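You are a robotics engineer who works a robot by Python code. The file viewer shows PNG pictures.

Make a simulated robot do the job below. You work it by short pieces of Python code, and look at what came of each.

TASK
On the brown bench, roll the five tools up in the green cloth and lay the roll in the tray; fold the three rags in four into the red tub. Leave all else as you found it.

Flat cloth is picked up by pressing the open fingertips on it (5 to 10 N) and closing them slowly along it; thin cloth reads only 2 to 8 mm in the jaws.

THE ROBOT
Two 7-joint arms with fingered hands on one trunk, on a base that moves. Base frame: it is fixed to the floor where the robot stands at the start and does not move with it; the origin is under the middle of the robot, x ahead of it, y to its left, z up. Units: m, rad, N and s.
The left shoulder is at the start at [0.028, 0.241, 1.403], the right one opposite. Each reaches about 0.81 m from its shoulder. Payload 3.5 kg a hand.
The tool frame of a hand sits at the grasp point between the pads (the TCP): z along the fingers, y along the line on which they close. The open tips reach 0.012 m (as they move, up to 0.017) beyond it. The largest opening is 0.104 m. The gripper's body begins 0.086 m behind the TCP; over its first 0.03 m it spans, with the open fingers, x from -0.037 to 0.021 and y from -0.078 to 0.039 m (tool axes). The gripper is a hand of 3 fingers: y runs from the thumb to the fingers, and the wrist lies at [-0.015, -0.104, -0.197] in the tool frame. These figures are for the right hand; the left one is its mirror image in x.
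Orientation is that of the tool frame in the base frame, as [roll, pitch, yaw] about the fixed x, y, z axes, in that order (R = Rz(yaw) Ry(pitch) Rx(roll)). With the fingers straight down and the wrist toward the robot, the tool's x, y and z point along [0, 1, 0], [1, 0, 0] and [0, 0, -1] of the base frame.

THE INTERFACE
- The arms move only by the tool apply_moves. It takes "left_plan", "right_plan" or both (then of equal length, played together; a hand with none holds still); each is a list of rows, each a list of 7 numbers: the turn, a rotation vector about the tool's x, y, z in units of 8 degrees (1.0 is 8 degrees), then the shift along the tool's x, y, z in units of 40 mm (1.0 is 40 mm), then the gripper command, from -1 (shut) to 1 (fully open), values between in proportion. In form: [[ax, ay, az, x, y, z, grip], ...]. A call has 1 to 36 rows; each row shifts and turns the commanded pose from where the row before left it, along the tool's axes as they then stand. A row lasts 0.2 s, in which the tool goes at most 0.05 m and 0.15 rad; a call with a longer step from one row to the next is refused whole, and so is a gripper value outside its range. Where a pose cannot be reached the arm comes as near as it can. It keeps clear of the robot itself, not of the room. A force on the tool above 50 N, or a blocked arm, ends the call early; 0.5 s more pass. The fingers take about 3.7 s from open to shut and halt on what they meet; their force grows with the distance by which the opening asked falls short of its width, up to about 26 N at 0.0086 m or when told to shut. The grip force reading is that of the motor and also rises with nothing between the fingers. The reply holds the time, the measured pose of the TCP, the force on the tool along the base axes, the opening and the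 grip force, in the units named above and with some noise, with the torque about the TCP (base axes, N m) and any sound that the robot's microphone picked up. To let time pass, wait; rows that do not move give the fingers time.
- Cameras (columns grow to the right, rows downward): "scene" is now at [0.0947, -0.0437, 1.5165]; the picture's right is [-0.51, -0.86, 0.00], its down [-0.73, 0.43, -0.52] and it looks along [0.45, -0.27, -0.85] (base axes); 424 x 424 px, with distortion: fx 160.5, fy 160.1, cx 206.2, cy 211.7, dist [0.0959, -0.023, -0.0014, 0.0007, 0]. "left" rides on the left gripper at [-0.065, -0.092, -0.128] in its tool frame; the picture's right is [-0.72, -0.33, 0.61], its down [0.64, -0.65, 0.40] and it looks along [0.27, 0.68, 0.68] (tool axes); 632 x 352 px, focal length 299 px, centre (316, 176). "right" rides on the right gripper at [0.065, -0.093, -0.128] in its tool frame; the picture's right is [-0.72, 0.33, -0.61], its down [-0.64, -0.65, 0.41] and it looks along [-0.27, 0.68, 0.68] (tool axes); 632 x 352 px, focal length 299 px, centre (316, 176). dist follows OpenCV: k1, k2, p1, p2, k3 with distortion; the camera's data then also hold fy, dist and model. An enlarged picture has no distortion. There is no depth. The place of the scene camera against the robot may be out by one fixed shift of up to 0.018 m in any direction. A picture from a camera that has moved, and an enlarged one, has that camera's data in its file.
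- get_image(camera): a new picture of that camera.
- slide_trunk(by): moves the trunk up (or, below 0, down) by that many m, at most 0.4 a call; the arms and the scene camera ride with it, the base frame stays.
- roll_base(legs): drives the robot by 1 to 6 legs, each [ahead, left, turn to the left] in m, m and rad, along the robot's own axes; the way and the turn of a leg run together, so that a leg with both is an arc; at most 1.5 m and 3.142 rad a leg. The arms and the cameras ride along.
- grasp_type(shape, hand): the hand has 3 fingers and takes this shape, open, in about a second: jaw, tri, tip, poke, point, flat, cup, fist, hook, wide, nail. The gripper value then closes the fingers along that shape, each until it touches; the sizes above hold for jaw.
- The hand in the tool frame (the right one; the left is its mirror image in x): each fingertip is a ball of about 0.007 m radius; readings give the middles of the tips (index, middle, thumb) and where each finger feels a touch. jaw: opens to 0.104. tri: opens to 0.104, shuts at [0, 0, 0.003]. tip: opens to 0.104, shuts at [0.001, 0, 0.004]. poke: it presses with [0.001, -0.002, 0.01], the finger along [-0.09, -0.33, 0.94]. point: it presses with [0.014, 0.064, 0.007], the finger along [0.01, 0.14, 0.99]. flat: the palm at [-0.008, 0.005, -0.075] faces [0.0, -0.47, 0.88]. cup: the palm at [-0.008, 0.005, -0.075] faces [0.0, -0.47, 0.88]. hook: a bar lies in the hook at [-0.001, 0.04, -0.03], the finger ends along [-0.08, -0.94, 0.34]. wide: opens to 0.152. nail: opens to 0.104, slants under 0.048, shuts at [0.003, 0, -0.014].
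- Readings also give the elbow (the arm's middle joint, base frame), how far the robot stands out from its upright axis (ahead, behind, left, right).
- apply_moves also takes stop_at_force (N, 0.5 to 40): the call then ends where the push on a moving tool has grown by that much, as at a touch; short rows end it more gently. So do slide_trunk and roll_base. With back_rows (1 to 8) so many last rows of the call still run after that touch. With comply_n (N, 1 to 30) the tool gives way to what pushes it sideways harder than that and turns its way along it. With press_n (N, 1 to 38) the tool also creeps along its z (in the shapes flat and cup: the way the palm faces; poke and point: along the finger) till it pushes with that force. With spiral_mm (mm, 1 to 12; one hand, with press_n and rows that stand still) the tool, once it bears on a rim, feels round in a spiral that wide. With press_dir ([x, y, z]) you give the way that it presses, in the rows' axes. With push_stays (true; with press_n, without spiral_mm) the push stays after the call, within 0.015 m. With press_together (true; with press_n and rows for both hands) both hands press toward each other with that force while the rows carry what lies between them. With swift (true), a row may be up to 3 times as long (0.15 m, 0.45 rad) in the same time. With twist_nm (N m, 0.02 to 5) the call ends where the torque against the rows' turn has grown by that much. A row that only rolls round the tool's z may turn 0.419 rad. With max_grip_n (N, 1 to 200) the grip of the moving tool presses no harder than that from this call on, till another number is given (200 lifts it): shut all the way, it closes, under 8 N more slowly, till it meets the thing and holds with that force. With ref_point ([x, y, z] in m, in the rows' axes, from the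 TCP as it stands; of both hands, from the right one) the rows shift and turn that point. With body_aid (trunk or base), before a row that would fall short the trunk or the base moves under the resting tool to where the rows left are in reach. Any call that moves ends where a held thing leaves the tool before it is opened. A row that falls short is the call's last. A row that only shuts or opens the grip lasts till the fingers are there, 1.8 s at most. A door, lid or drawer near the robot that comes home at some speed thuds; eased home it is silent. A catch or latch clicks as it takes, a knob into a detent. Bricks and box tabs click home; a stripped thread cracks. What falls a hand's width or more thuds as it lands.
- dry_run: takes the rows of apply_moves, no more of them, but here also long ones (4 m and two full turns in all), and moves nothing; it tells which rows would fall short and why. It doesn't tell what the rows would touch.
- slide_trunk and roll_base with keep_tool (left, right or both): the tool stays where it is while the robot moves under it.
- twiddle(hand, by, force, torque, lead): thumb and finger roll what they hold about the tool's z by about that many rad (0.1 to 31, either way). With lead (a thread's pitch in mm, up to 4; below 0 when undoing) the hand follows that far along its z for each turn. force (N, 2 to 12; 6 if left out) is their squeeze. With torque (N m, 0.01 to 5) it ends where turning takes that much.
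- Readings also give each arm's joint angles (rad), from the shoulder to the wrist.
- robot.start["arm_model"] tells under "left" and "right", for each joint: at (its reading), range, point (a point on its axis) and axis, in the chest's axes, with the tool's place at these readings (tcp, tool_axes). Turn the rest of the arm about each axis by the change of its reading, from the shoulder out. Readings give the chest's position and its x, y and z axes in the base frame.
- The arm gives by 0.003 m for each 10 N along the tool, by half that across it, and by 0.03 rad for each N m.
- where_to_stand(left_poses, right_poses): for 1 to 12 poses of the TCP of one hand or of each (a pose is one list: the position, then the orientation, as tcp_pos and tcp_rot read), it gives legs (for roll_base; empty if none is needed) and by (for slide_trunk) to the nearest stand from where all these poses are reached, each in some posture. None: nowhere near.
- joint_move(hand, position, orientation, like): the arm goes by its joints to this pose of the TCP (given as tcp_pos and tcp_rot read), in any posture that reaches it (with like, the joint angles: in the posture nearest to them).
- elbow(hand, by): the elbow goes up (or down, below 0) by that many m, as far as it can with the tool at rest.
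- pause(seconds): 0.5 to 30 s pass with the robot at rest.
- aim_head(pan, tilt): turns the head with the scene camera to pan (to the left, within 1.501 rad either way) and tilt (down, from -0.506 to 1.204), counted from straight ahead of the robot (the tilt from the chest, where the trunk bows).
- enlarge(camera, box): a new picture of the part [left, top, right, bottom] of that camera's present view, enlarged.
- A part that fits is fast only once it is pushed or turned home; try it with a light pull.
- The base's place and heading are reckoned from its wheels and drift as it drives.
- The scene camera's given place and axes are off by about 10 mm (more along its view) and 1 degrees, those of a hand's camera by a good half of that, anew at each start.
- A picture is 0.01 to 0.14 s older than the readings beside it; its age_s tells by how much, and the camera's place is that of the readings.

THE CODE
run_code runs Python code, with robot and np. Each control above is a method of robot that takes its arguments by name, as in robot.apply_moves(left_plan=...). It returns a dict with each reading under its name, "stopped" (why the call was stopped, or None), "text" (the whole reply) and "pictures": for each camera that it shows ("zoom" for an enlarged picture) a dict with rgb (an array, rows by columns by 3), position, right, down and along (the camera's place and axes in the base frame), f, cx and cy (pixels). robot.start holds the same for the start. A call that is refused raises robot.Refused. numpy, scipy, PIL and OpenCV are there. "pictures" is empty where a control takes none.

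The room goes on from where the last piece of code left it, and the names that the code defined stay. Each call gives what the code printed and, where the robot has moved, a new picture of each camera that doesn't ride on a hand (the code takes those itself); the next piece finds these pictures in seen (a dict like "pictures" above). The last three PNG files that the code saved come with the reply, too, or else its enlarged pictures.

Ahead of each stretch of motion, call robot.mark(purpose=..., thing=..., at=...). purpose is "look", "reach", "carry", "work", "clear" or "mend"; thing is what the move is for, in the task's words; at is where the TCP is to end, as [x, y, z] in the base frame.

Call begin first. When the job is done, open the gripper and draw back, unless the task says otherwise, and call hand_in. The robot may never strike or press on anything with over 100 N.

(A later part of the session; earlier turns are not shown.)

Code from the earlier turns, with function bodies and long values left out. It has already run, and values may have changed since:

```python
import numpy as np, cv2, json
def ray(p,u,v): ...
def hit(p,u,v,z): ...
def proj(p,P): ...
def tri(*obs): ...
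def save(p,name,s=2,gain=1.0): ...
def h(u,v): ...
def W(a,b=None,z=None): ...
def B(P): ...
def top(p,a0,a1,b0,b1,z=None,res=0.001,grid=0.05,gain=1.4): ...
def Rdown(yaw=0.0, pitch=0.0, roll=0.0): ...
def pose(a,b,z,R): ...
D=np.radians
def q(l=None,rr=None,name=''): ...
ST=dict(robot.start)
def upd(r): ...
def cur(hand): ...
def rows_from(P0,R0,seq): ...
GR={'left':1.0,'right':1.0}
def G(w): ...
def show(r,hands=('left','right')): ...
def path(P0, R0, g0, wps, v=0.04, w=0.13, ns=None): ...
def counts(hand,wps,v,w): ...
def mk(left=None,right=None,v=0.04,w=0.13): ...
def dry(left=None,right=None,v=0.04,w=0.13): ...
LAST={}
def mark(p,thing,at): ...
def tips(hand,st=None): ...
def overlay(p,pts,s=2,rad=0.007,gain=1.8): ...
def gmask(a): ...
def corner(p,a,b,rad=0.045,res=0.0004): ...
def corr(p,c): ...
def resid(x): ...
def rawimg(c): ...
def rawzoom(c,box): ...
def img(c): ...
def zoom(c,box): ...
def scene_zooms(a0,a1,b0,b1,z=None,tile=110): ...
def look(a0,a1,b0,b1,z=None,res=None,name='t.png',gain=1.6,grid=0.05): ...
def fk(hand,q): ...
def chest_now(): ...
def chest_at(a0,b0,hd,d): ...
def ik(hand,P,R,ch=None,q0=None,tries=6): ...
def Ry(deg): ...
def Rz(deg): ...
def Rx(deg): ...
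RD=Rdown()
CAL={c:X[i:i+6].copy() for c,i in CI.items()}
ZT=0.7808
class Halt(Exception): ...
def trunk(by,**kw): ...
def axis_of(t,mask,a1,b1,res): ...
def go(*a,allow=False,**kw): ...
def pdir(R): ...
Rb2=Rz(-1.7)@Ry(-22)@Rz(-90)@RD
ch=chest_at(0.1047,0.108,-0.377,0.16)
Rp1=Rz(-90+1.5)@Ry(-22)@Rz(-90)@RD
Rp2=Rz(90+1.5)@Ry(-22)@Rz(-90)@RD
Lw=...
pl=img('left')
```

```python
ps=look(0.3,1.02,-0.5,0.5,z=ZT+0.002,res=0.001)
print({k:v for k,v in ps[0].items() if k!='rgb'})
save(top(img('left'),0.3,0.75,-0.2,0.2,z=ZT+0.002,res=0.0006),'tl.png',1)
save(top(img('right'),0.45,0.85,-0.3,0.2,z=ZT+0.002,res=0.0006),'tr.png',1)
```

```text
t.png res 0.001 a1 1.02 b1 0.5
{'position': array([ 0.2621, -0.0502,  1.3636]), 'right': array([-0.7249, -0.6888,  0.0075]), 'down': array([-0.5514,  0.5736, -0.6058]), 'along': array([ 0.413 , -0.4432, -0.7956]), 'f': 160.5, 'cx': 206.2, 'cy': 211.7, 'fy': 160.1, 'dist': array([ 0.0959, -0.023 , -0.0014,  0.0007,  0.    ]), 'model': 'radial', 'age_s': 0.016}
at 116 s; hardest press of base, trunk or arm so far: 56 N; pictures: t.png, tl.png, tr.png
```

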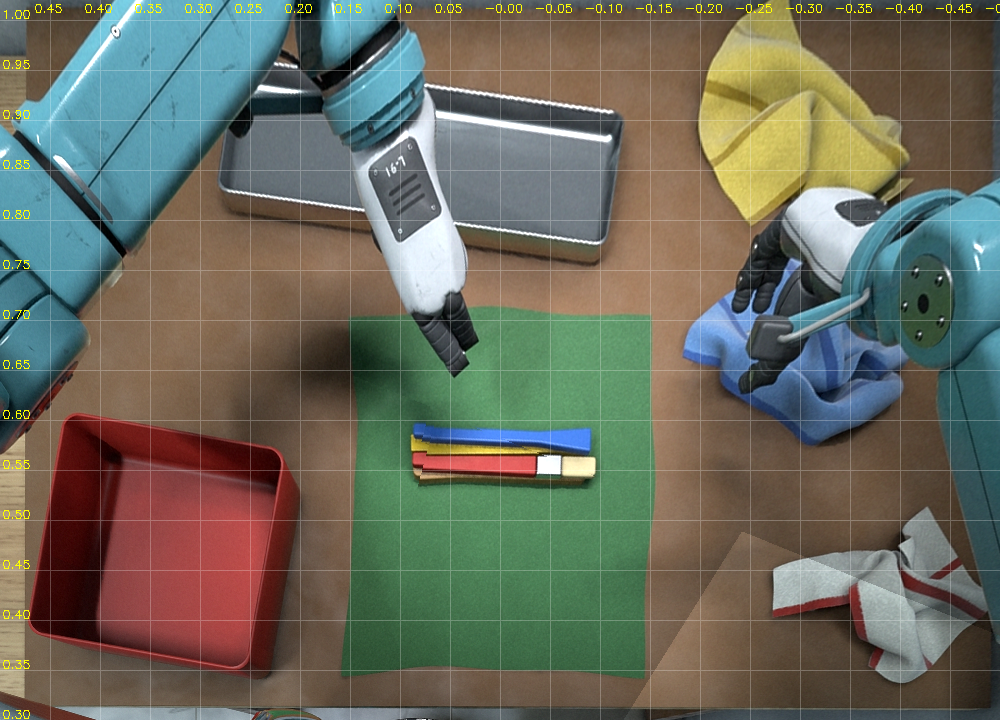

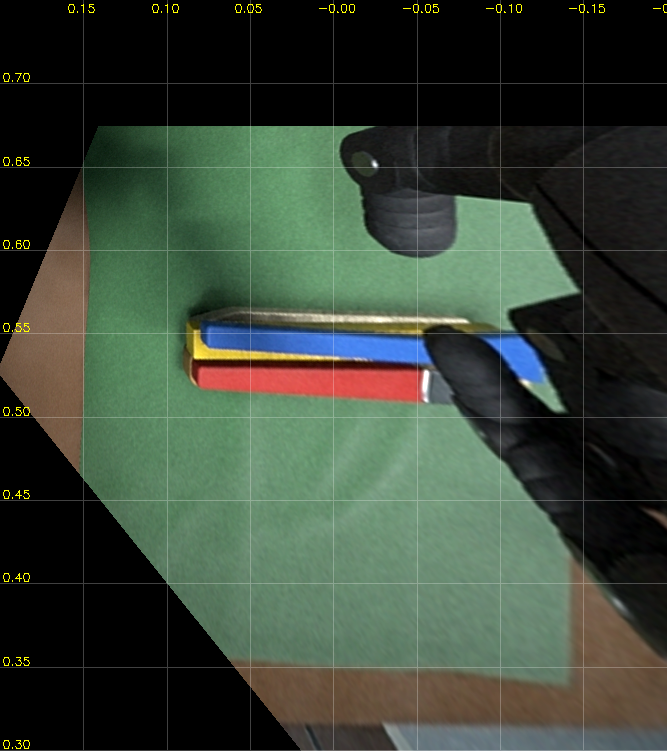

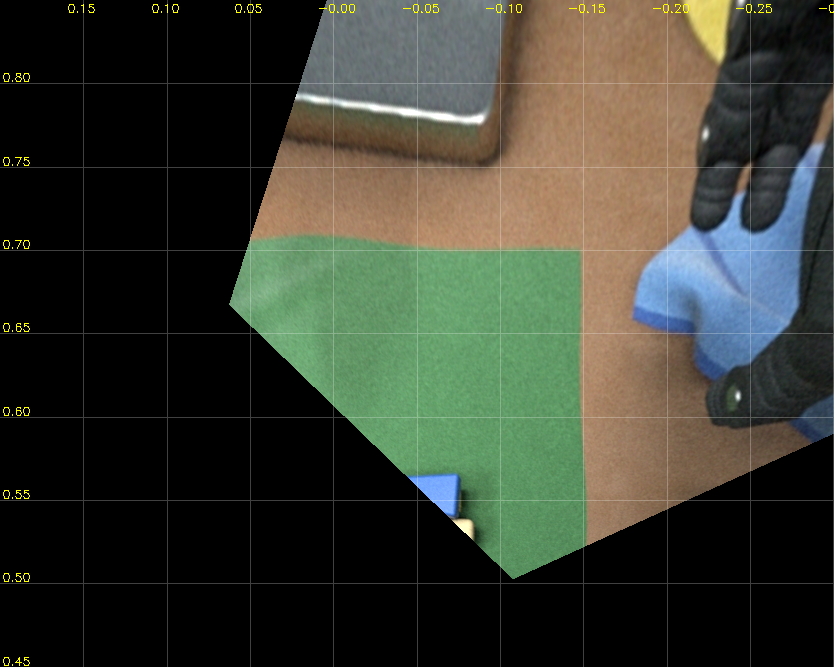

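```python
r1=robot.enlarge(camera='scene',box=[150,205,240,295]); p1=corr(r1['pictures']['zoom'],CAL['scene'])
r2=robot.enlarge(camera='scene',box=[150,205,240,295]); p2=corr(r2['pictures']['zoom'],CAL['scene'])
print(r1['text'],r1.get('clock'),r2.get('clock'))
save(np.vstack([top(p,0.42,0.62,-0.13,0.13,z=ZT+0.022,res=0.0004,gain=1.2,grid=0.02) for p in(p1,p2)]),'t.png',1)
```

```text
4.75 times; it has an f, cx and cy of its own None None
at 118 s; hardest press of base, trunk or arm so far: 56 N; pictures: t.png
```

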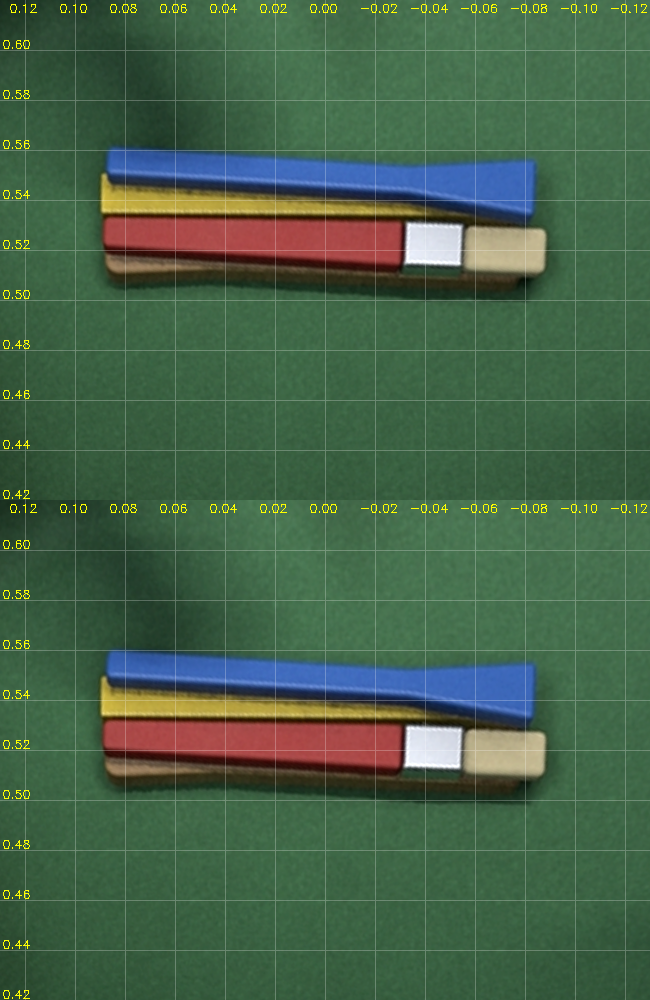

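```python
def heap(name='t.png'):
    s=img('scene'); uv=proj(s,np.array([W(a,b,ZT) for a in(0.33,0.62) for b in(-0.14,0.14)])); lo=uv.min(0);hi=uv.max(0)
    p=zoom('scene',[lo[0],lo[1],hi[0],hi[1]]); save(top(p,0.32,0.62,-0.17,0.17,z=ZT+0.022,res=0.0005,gain=1.3,grid=0.02),name,1)
mark('reach','green cloth',[0.42,0.13,0.90])
Lw=[([0.55,0.06,0.90],Rz(-100)@RD,None),([0.457,0.07,0.90],Rz(-62.6)@RD,None)]
Rw=[([0.50,-0.19,0.90],Rz(14)@RD,None),([0.381,-0.179,0.90],Rz(27.4)@RD,None)]
if dry(Lw,Rw,w=0.145):
    r=go(Lw,Rw,w=0.145)
    r=upd(robot.roll_base(legs=[[-0.0262,-0.0447,D(17.6)]])); show(r); print(r['robot x, y, heading'],r['stands out'])
    heap()
```

```text
n 12 every row is in reach
left P [0.4573 0.0698 0.8993] z [-0. -0. -1.] y [ 0.46 -0.89  0.  ] w 0.0239 gf 0.0 F [ 0.7 -0.6  0.1] elb [0.333 0.399 0.963]
right P [ 0.3807 -0.178   0.8995] z [-0.  0. -1.] y [ 0.89  0.45 -0.  ] w 0.049 gf 0.0 F [-0.1 -0.5 -0.5] elb [ 0.065 -0.398  1.09 ]
t 121.5 chest [0.139  0.0959 1.2415]
left P [0.4176 0.14   0.8994] z [ 0. -0. -1.] y [ 0.7  -0.71  0.  ] w 0.0239 gf 0.1 F [0.4 0.5 0.4] elb [0.2   0.416 0.963]
right P [ 0.4194 -0.1201  0.9003] z [-0.  0. -1.] y [ 0.71  0.7  -0.  ] w 0.049 gf 0.1 F [-0.5 -0.  -0.6] elb [ 0.184 -0.425  1.091]
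t 123.2 chest [0.1059 0.0693 1.2415]
[0.0951, 0.0394, -0.491] [0.42, 0.24, 0.42, 0.56]
at 124 s; hardest press of base, trunk or arm so far: 56 N; pictures: scene, t.png
```

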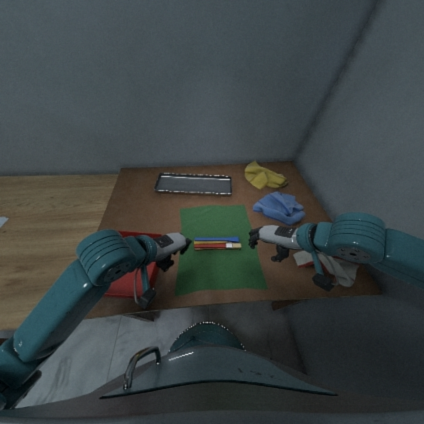

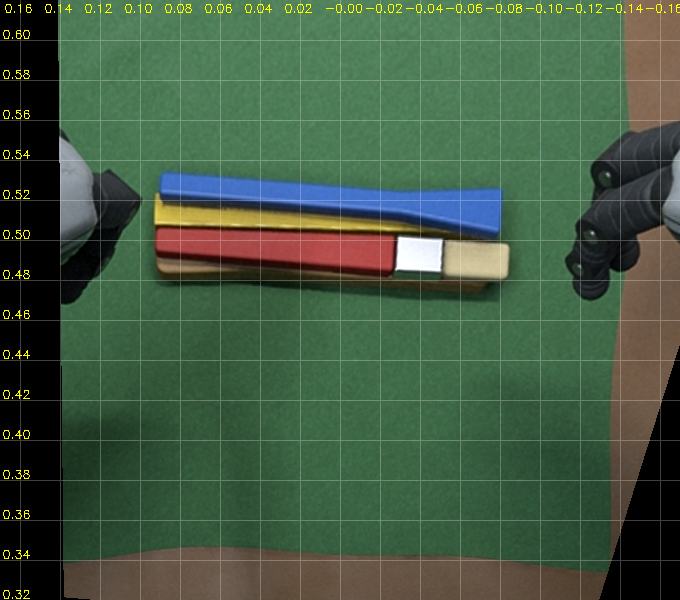

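```python
Rh=Rz(-2)@RD
Rw=[([0.485,0.003,0.86],Rh,G(0.078)),([0.490,0.003,0.7985],Rh,None,3),([0.452,0.003,0.7985],RD,G(0.044),5),(None,None,-1,2)]
mark('mend','the five tools',[0.452,0.003,0.7985])
r=go(None,Rw,max_grip_n=5)
save(img('right'),'z1.png',2,1.2)
```

```text
NOTE ['right_touch: [[0.0064, 0.0148, 0.0067], [-0.014, 0.0204, 0.0098], [-0.0001, -0.0195, 0.0046]]']
right P [0.4513 0.0037 0.8001] z [ 0.  0. -1.] y [ 1. -0.  0.] w 0.0296 gf 5.3 F [ 0.1 -0.5  3.1] elb [ 0.206 -0.252  0.964]
t 132.6 chest [0.1052 0.0691 1.2417]
at 133 s; hardest press of base, trunk or arm so far: 56 N; pictures: scene, z1.png
```

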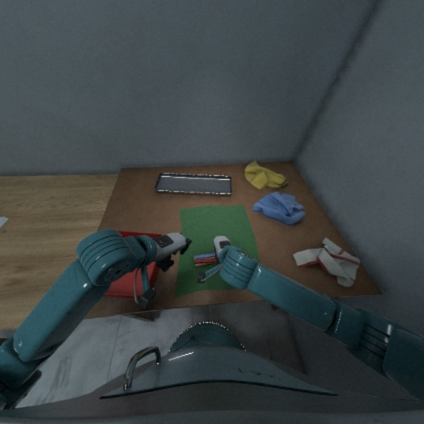

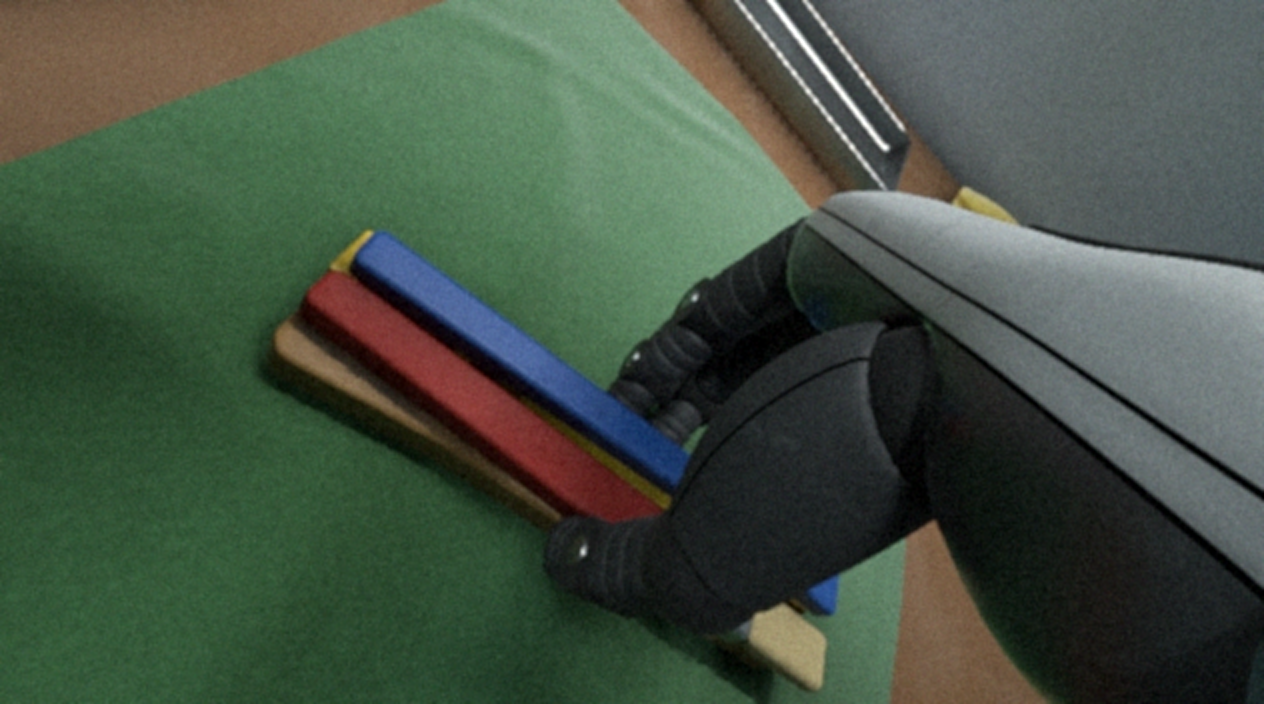

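```python
LOG=[]
_upd=upd
def upd(r):
    _upd(r)
    LOG.append({k:r[k] for k in r if k.endswith('joint angles') or k.startswith('chest') or k=='clock'})
    return r
mark('reach','green cloth',[0.364,0.115,0.794])
r=upd(robot.grasp_type(shape='jaw',hand='left')); GR['left']=1.0
RL=Rz(-30)@RD
Lw=[([0.385,0.125,0.86],RL,G(0.028),6),([0.364,0.118,0.815],RL,None,4)]
if dry(Lw):
    r=go(Lw)
    pl=img('left'); save(pl,'z1.png',2,1.2); save(top(pl,0.3,0.5,0.0,0.2,z=ZT+0.001,res=0.0003,grid=0.02),'tl.png',1); print([B(t) for t in tips('left')])
```

```text
n 10 every row is in reach
left P [0.3644 0.1179 0.8149] z [-0. -0. -1.] y [ 0.86 -0.5  -0.  ] w 0.0281 gf 0.1 F [0.2 0.4 0.8] elb [0.11  0.397 0.952]
t 137.5 chest [0.1053 0.0691 1.2417]
[array([0.3792, 0.1025, 0.8112]), array([0.3882, 0.1168, 0.8109]), array([0.3458, 0.1279, 0.8123])]
at 138 s; hardest press of base, trunk or arm so far: 56 N; pictures: scene, z1.png, tl.png
```

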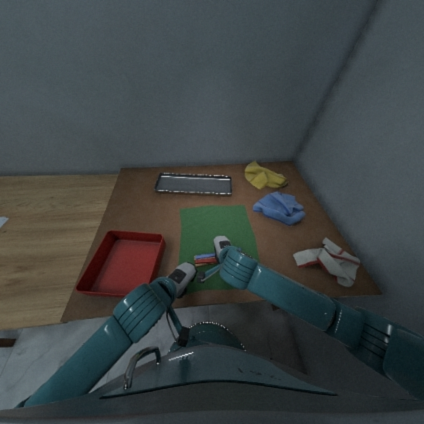

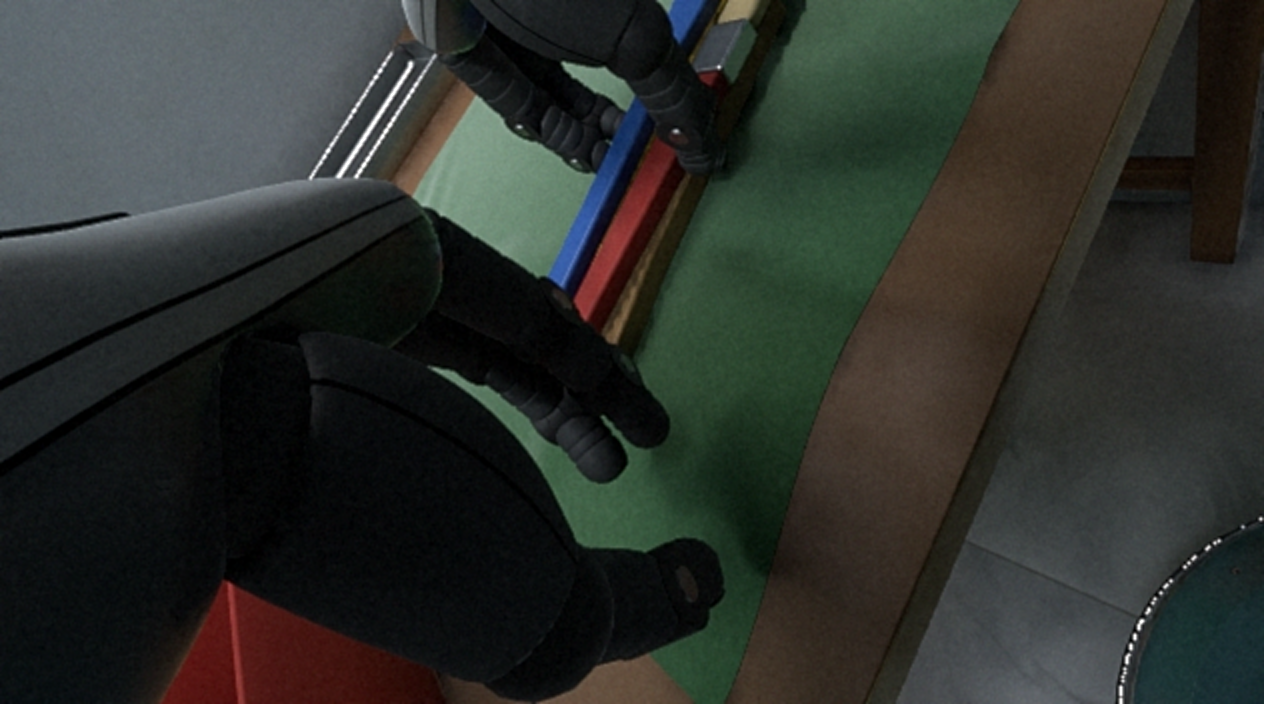

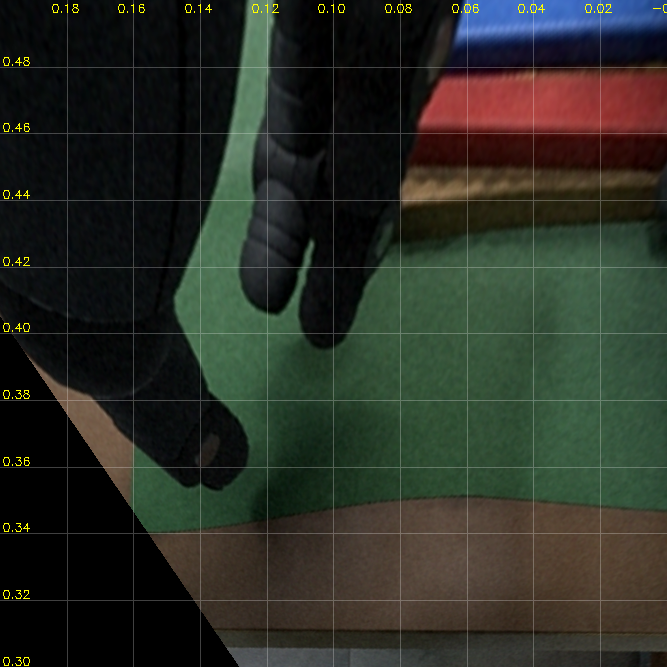

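```python
def closing(w0,n=4): return [(None,None,G(w0*(1-k/n)) if k<n else -1,1) for k in range(1,n+1)]+[(None,None,-1,1)]
mark('reach','green cloth',[0.367,0.118,0.793])
r=go([([0.367,0.118,0.7945],RL,None,3)])
r=go([(None,None,None,4)]+closing(0.028),press_n=6,max_grip_n=200)
print(ST['left_fingertips'])
pl=img('left'); save(pl,'z1.png',2,1.5)
```

```text
left P [0.3673 0.1189 0.7946] z [ 0.    0.01 -1.  ] y [ 0.87 -0.5  -0.  ] w 0.0281 gf 0.1 F [0.3 0.  0.7] elb [0.107 0.396 0.952]
t 139.2 chest [0.1052 0.0691 1.2417]
NOTE ['stopped in row 6 (left hand): the held thing left the tool; the commanded pose is now the measured one']
STOPPED stopped in row 6 (left hand): the held thing left the tool; the commanded pose is now the measured one
left P [0.3671 0.1186 0.7904] z [ 0.  0. -1.] y [ 0.87 -0.5  -0.  ] w 0.0125 gf 23.7 F [0.2 0.3 0.7] elb [0.106 0.396 0.952]
t 141.3 chest [0.1054 0.069  1.2417]
Traceback (most recent call last):
  File "code57", line 5, in <module>
    r=go([(None,None,None,4)]+closing(0.028),press_n=6,max_grip_n=200)
  File "code32", line 8, in go
    if r['stopped'] and not allow: raise Halt(r['stopped'])
                                   ^^^^^^^^^^^^^^^^^^^^^^^^
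Halt: stopped in row 6 (left hand): the held thing left the tool; the commanded pose is now the measured one
at 141 s; hardest press of base, trunk or arm so far: 56 N; pictures: scene
```

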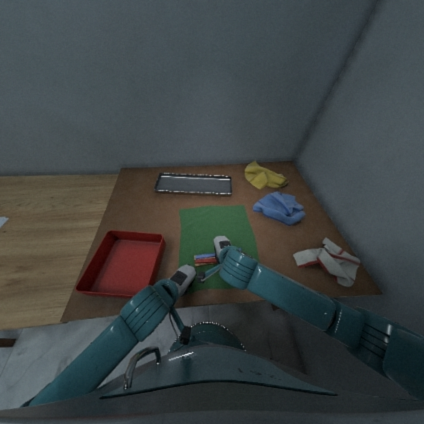

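```python
print(LAST['r']['text'])
pl=img('left'); save(pl,'z1.png',2,1.5); save(img('right'),'z2.png',2,1.3)
```

```text
clock: 141.3
left_tcp_pos: [0.3835, -0.0422, 0.7904]
left_tcp_rot: [3.142, -0.005, 0.628]
left_ft_force: [0.3, 0.2, 0.7]
left_mean force: [0.26, 0.34, 3.94]
left_torque: [0.01, 0.05, -0.01]
left_gripper_width: 0.0125
left_grasp_force: 23.7
left_shape: jaw
left_fingertips: [[-0.0051, 0.0073, 0.001], [0.0109, 0.0103, 0.0017], [-0.0013, -0.0025, -0.0013]]
left_joint angles: [-0.119, 0.353, -0.733, 2.201, -0.131, -1.197, 0.386]
left_elbow: [0.259, 0.318, 0.952]
right_tcp_pos: [0.4127, -0.1813, 0.8005]
right_tcp_rot: [-3.142, -0.002, 1.148]
right_ft_force: [-0.3, -0.4, 1.7]
right_mean force: [-0.07, -0.32, 3.87]
right_torque: [0.07, 0.03, 0.02]
right_gripper_width: 0.0289
right_grasp_force: 5.2
right_shape: jaw
right_fingertips: [[0.0056, 0.0203, 0.0039], [-0.0117, 0.0219, 0.0042], [-0.0002, -0.0237, 0.0034]]
right_touch: [[0.0062, 0.016, 0.005], [-0.0146, 0.019, 0.0092], [0.0008, -0.0189, 0.005]]
right_joint angles: [0.414, 0.325, -1.079, 1.941, -0.126, -1.464, 1.054]
right_elbow: [0.085, -0.314, 0.964]
left joints allow a turn about the tool's z of: [3.316, -0.349]
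trunk travel left (down, up): [-0.336, 0.418]
robot x, y, heading: [0.0949, 0.0394, -0.491]
stands out: [0.45, 0.24, 0.4, 0.38]
chest position: [0.1244, 0.0198, 1.2417]
chest axes: [[0.8766, -0.4706, -0.1004], [0.473, 0.8811, 0.0], [0.0885, -0.0475, 0.9949]]
head pan, tilt: [-0.002, 0.92]
hardest press of base, trunk or arm so far: 56 N
stops so far: 1
stopped in row 6 (left hand): the held thing left the tool; the commanded pose is now the measured one
at 145 s; hardest press of base, trunk or arm so far: 56 N; pictures: z1.png, z2.png
```

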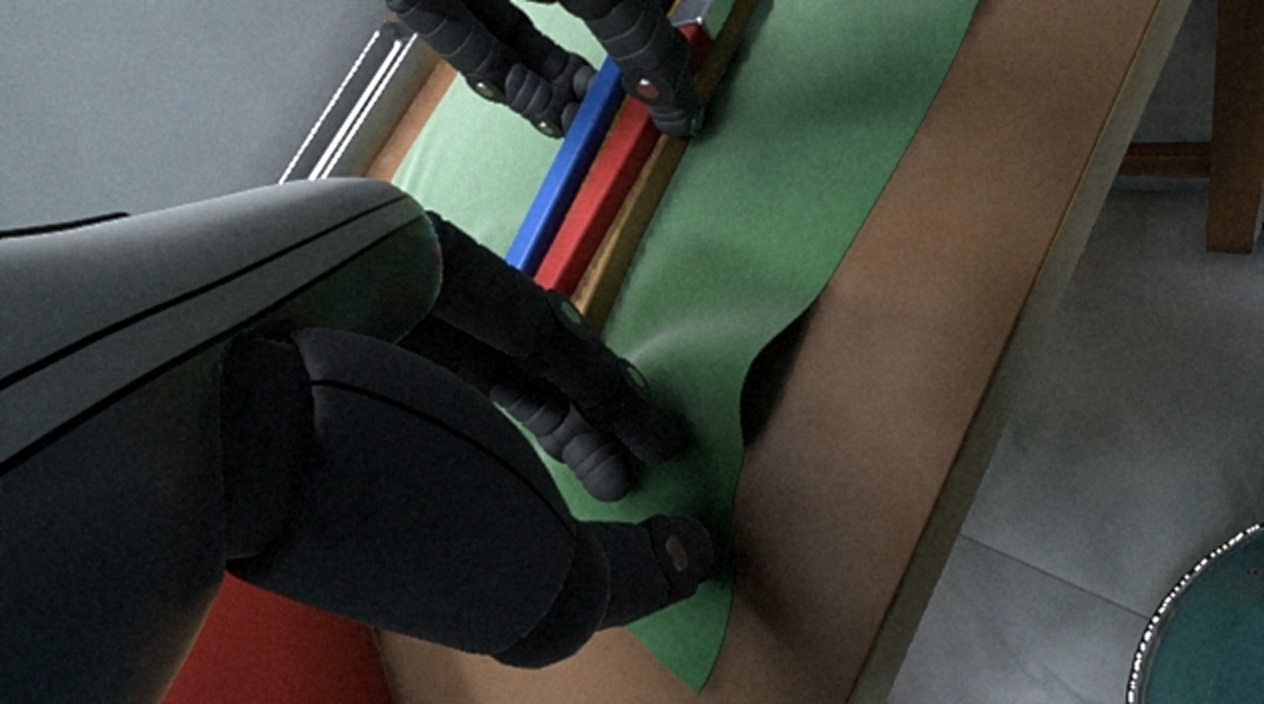

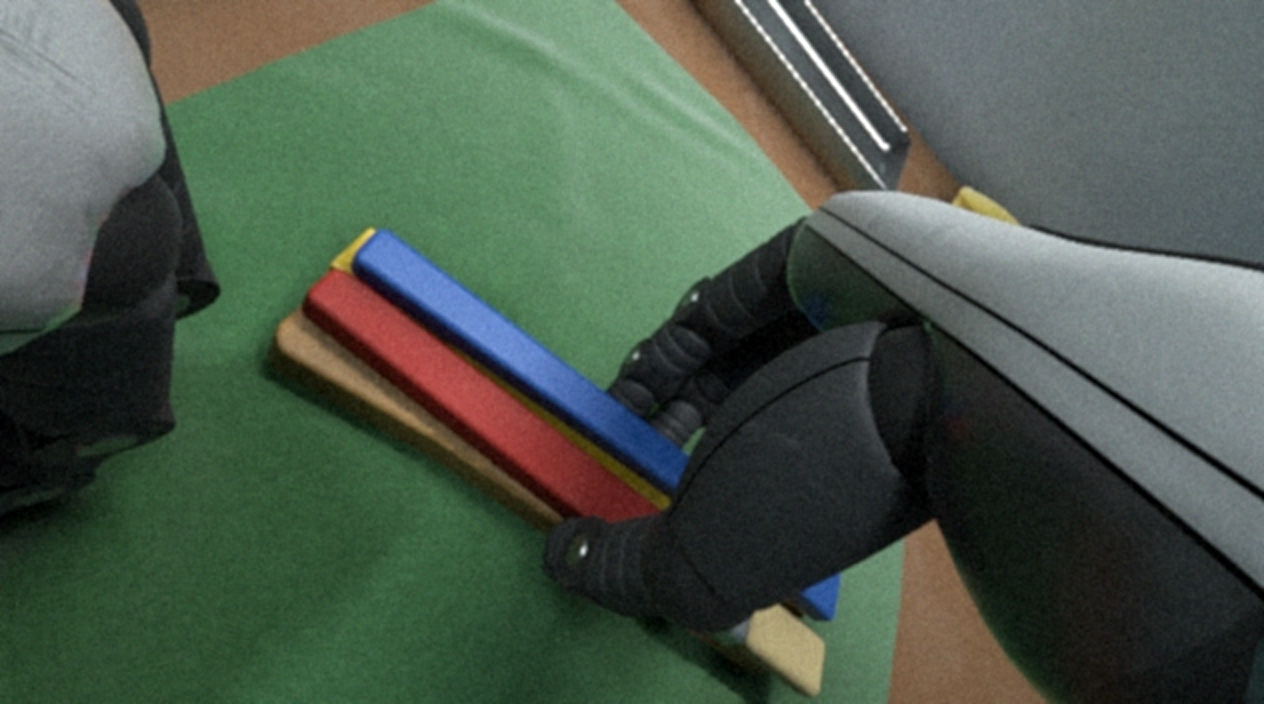

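```python
r=go([(None,None,G(0.006),1),(None,None,-1,3)],press_n=6,allow=True)
print(ST['left_fingertips'])
pl=img('left'); save(pl,'z1.png',2,1.8)
```

```text
NOTE ['stopped in row 2 (left hand): the held thing left the tool; the commanded pose is now the measured one']
STOPPED stopped in row 2 (left hand): the held thing left the tool; the commanded pose is now the measured one
left P [0.3678 0.1181 0.7929] z [ 0.  0. -1.] y [ 0.87 -0.5   0.  ] w 0.0 gf 0.1 F [0.5 0.7 5. ] elb [0.107 0.397 0.952]
t 147.8 chest [0.1053 0.0691 1.2417]
[[-0.0061, 0.0063, 0.0052], [0.0108, 0.0067, 0.0043], [0.0003, -0.006, 0.0045]]
at 148 s; hardest press of base, trunk or arm so far: 56 N; pictures: scene, z1.png
```

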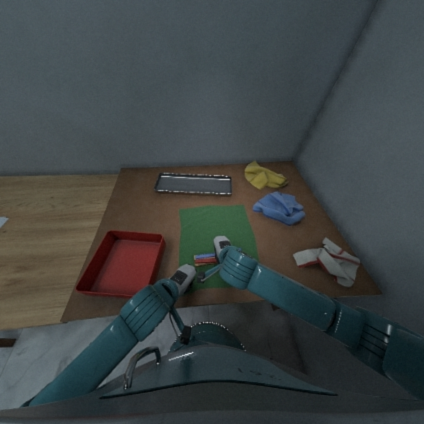

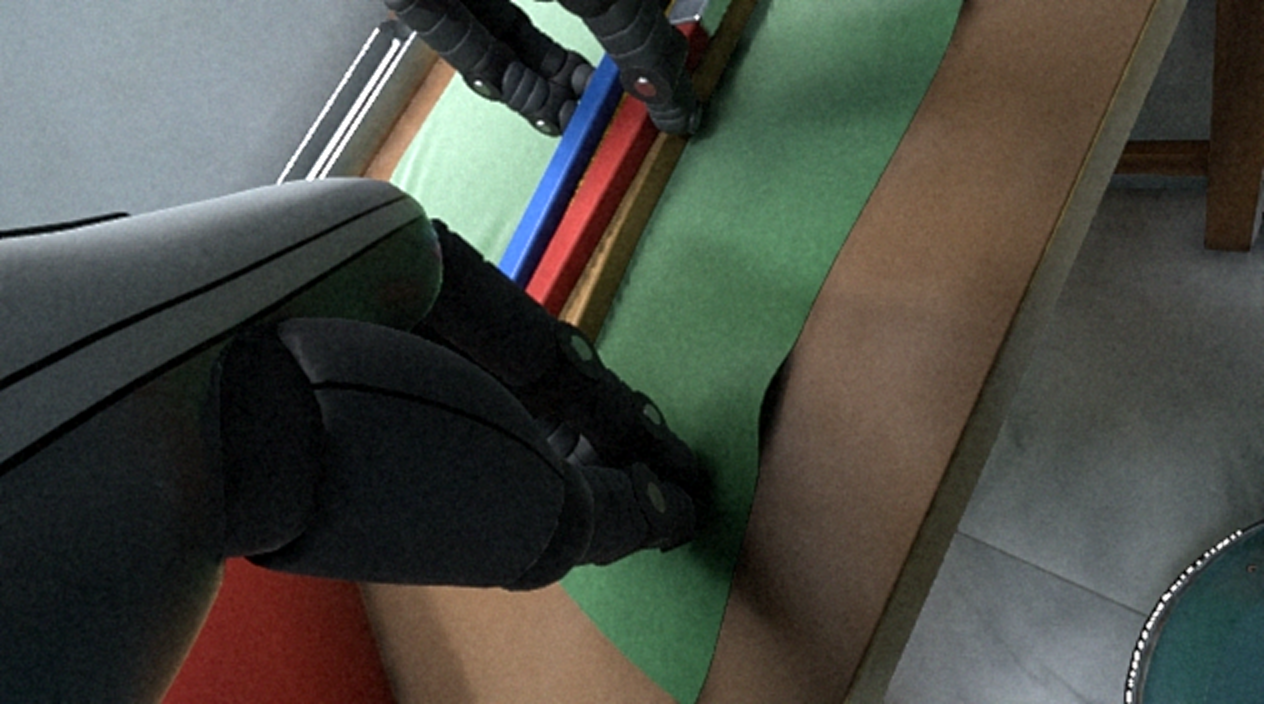

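```python
save(zoom('left',[270,180,420,350]),'z1.png',2,3.0)
save(top(img('left'),0.3,0.5,-0.05,0.2,z=ZT+0.001,res=0.0003,grid=0.02,gain=2),'tl.png',1)
```

```text
at 151 s; hardest press of base, trunk or arm so far: 56 N; pictures: z1.png, tl.png
```

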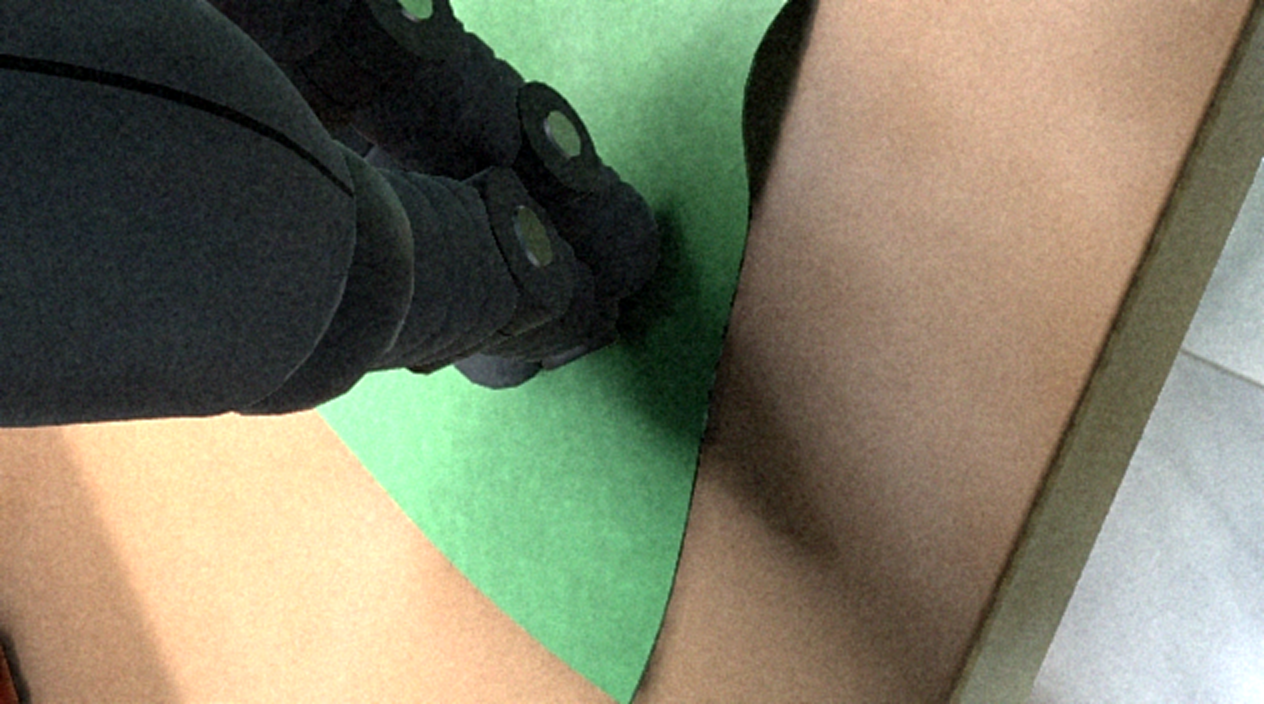

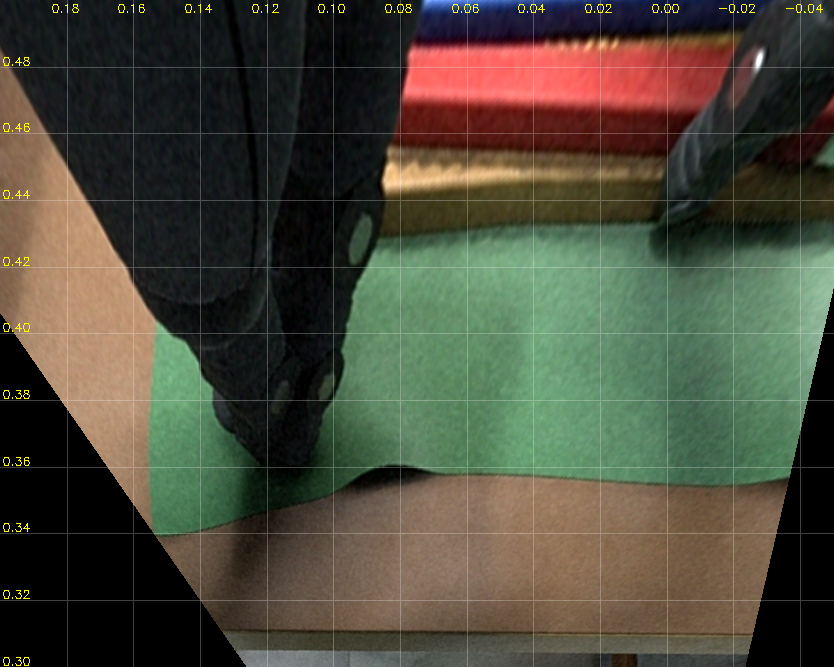

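```python
RL=Rz(-85)@RD
Lw=[([0.368,0.12,0.815],None,G(0.01),2),([0.372,0.16,0.885],Rz(-70)@RD,G(0.058),6)]
if dry(Lw):
    mark('mend','green cloth',[0.372,0.16,0.885])
    r=go(Lw)
    r=upd(robot.roll_base(legs=[[-0.004,0.052,D(-3)]],keep_tool='both')); show(r); print(r['robot x, y, heading'],r['stands out'])
    ps=look(0.3,0.75,-0.2,0.2,z=ZT+0.001,res=0.0005)
```

```text
n 8 every row is in reach
left P [0.3709 0.1598 0.8837] z [-0.  0. -1.] y [ 0.34 -0.94 -0.  ] w 0.0585 gf 0.0 F [ 0.1 -0.4  0. ] elb [0.206 0.491 1.008]
t 155.4 chest [0.1052 0.0691 1.2417]
left P [0.3717 0.1585 0.8834] z [-0.  0. -1.] y [ 0.34 -0.94 -0.  ] w 0.0585 gf 0.0 F [0.5 0.3 0.5] elb [0.235 0.497 0.985]
right P [0.4506 0.0024 0.8011] z [-0.  0. -1.] y [ 1.   -0.01 -0.  ] w 0.0296 gf 5.8 F [-0.6  0.7  1.2] elb [ 0.184 -0.239  0.974]
t 157.5 chest [0.1062 0.1177 1.2417]
[0.1109, 0.0841, -0.55] [0.45, 0.24, 0.47, 0.41]
t.png res 0.0005 a1 0.75 b1 0.2
at 159 s; hardest press of base, trunk or arm so far: 56 N; pictures: scene, t.png
```

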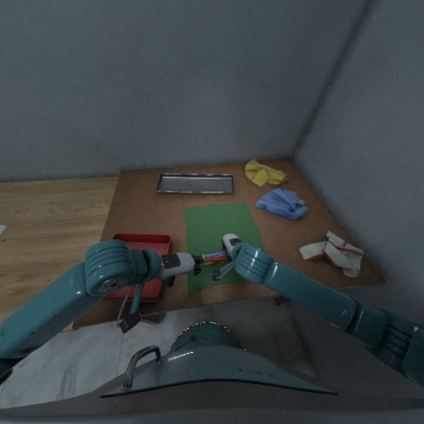

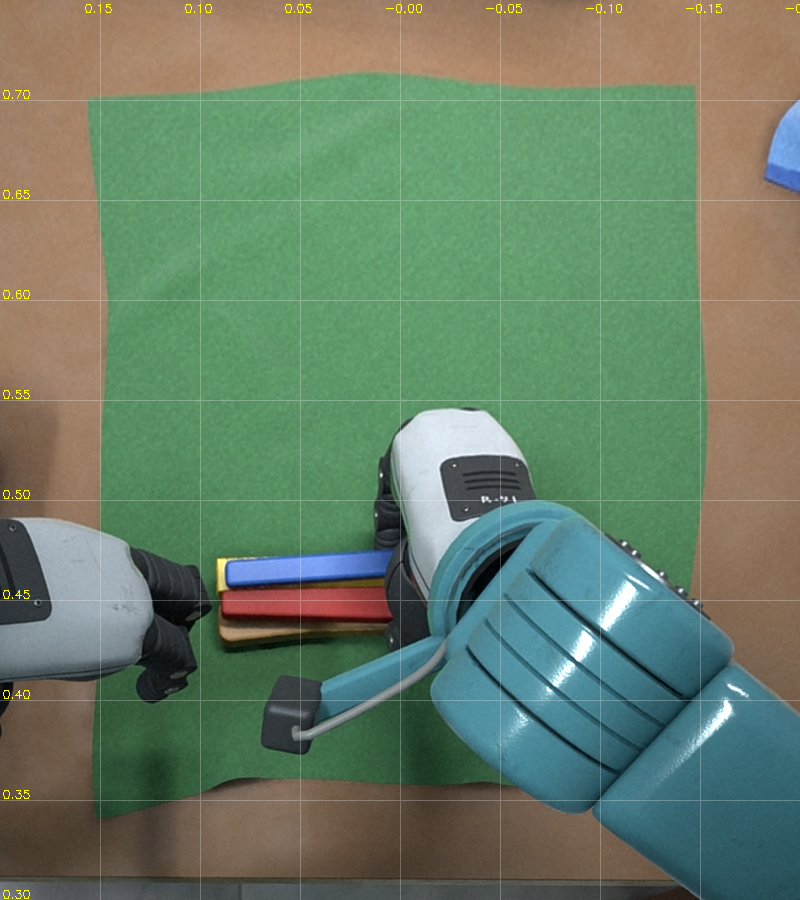

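```python
mark('mend','the five tools',[0.472,0.002,0.801])
r=go(None,[([0.472,0.002,0.8012],Rz(-1)@RD,None,3),(None,None,G(0.044),2)])
RL=Rz(-80)@RD; RR=Rz(80)@RD
Rw=[([0.472,0.0,0.845],None,G(0.058),2),([0.41,-0.08,0.86],Rz(45)@RD,None),([0.372,-0.095,0.822],RR,None)]
Lw=[(None,None,None,2),([0.372,0.14,0.87],RL,None),([0.372,0.11,0.822],RL,None)]
if dry(Lw,Rw):
    mark('reach','green cloth',[0.372,-0.095,0.794])
    r=go(Lw,Rw); print(r['stands out'])
    pl,pr=img('left'),img('right')
    save(np.vstack([top(p,0.31,0.51,-0.18,0.18,z=ZT+0.001,res=0.0004,grid=0.02,gain=1.6) for p in(pl,pr)]),'t.png',1)
    print([B(t) for t in tips('left')],[B(t) for t in tips('right')])
```

```text
right P [0.4719 0.002  0.8012] z [-0.  0. -1.] y [ 1.   -0.01 -0.  ] w 0.0433 gf 0.1 F [-0.8  0.3  0. ] elb [ 0.196 -0.232  0.975]
t 160.9 chest [0.1061 0.1179 1.2417]
n 14 every row is in reach
left P [0.3724 0.11   0.8223] z [-0. -0. -1.] y [ 0.17 -0.99  0.  ] w 0.0585 gf 0.0 F [0.4 0.5 0.7] elb [0.244 0.46  0.97 ]
right P [ 0.3717 -0.0944  0.822 ] z [ 0. -0. -1.] y [ 0.18  0.98 -0.  ] w 0.0559 gf 0.0 F [0.1 0.3 0.5] elb [ 0.17  -0.382  1.1  ]
t 164.2 chest [0.106  0.1179 1.2415]
[0.39, 0.24, 0.43, 0.56]
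[array([0.3727, 0.0736, 0.8183]), array([0.3895, 0.0763, 0.8178]), array([0.3655, 0.1472, 0.8191])] [array([ 0.3722, -0.0588,  0.8178]), array([ 0.3887, -0.0604,  0.8182]), array([ 0.3649, -0.1303,  0.82  ])]
at 164 s; hardest press of base, trunk or arm so far: 56 N; pictures: scene, t.png
```

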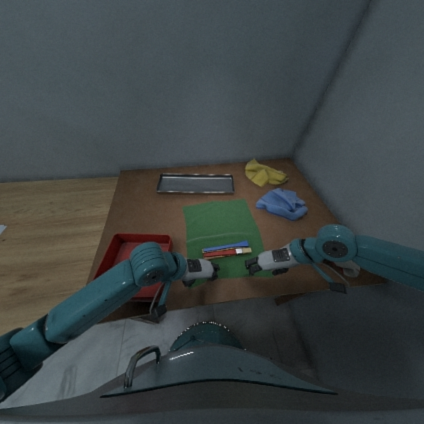

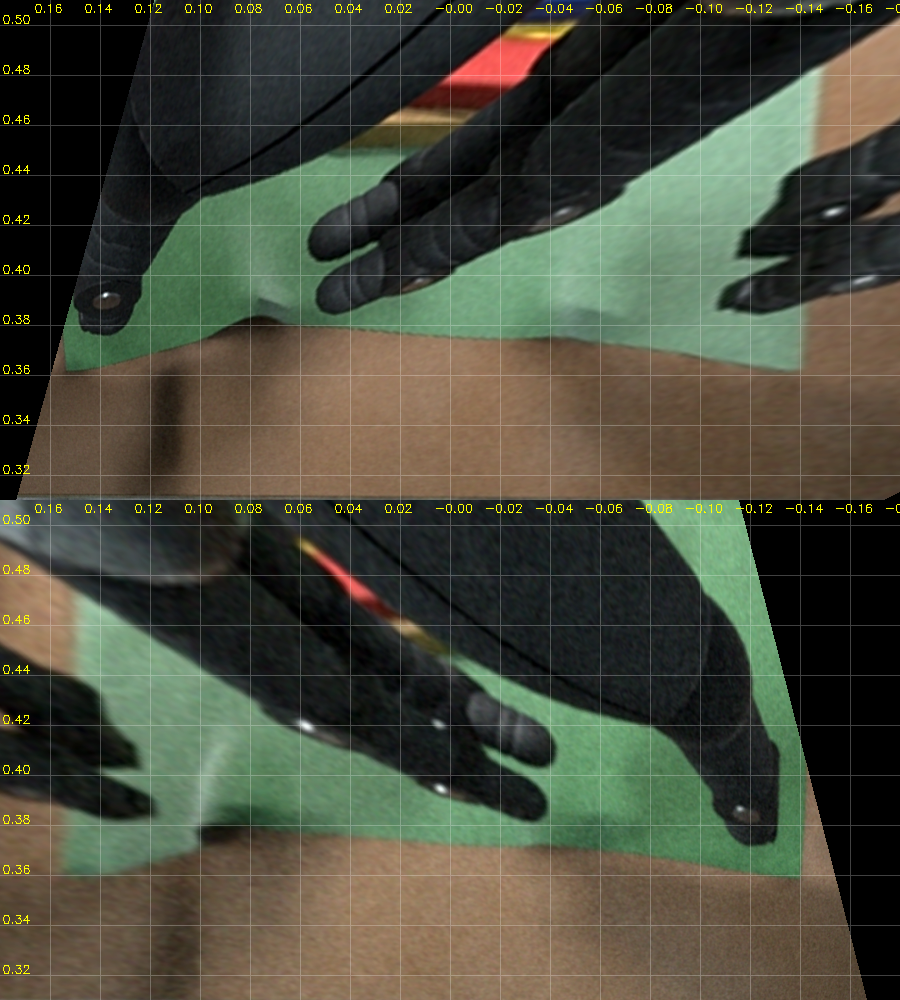

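```python
def pinch(hands,w0,fix='fingers',press=7,step=0.006,pre=3,pd=None):
    # hands: list; closes along the surface under press; fix: which side stays put
    sg={'fingers':1,'thumb':-1,'mid':0}
    fx={hd:(fix[hd] if isinstance(fix,dict) else fix) for hd in hands}
    kw=dict(press_n=press,max_grip_n=200)
    if pd is not None: kw['press_dir']=pd
    def run(d): return go(d.get('left'),d.get('right'),allow=True,**kw)
    st={hd:cur(hd) for hd in hands}
    ws=list(np.arange(w0-step,0.002,-step))+[0,0,0]
    first=True;i=0
    for tries in range(5):
        d={}
        for hd in hands:
            P0,R0=st[hd];Pn,Rn=cur(hd);y=R0[:,1].copy();y[2]=0
            wp=[(None,None,None,pre)] if first and pre else []
            for w in ws[i:]:
                Pt=P0+sg[fx[hd]]*y*(w0-w)/2;Pt[2]=Pn[2]
                wp.append((Pt,Rn,G(w),1))
            d[hd]=wp
        r=run(d)
        if not r['stopped']: return r
        if 'held thing' not in r['stopped']: raise Halt(r['stopped'])
        k=int(r['stopped'].split('row ')[1].split()[0]);i=min(len(ws)-2,i+max(0,k-(pre if first else 0)));first=False
    return r
mark('reach','green cloth',[0.388,0.105,0.793])
r=go([([0.388,0.105,0.803],RL,None,2),([0.388,0.105,0.793],RL,None,2)],[([0.382,-0.092,0.803],RR,G(0.058),2),([0.382,-0.092,0.793],RR,None,2)])
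r=pinch(['left','right'],0.058)
print(ST['left_fingertips'],ST['right_fingertips'])
save(np.vstack([img('left')['rgb'],img('right')['rgb']]),'z1.png',2,1.6)
```

```text
left P [0.3882 0.1052 0.7932] z [ 0. -0. -1.] y [ 0.17 -0.99  0.  ] w 0.0585 gf 0.0 F [0.3 0.  1.5] elb [0.246 0.453 0.968]
right P [ 0.382  -0.0919  0.793 ] z [-0. -0. -1.] y [ 0.17  0.99 -0.  ] w 0.0559 gf 0.0 F [-0.4  0.1  0.5] elb [ 0.18  -0.369  1.083]
t 165.5 chest [0.106  0.1179 1.2415]
left P [0.3931 0.0757 0.7917] z [ 0.01 -0.01 -1.  ] y [ 0.17 -0.99  0.01] w 0.0042 gf 25.7 F [-1.5  0.5  8.2] elb [0.254 0.426 0.962]
right P [ 0.3877 -0.0627  0.7907] z [-0.  0. -1.] y [0.17 0.99 0.  ] w 0.0057 gf 25.9 F [ 0.6 -0.8  6.9] elb [ 0.193 -0.354  1.069]
t 169.0 chest [0.1054 0.1181 1.2416]
[[-0.0056, 0.0062, 0.0025], [0.0114, 0.0041, 0.0026], [-0.0001, -0.005, 0.0011]] [[0.0081, 0.0058, 0.0026], [-0.0121, 0.0065, 0.0021], [0.0004, -0.0017, -0.0001]]
at 170 s; hardest press of base, trunk or arm so far: 56 N; pictures: scene, z1.png
```

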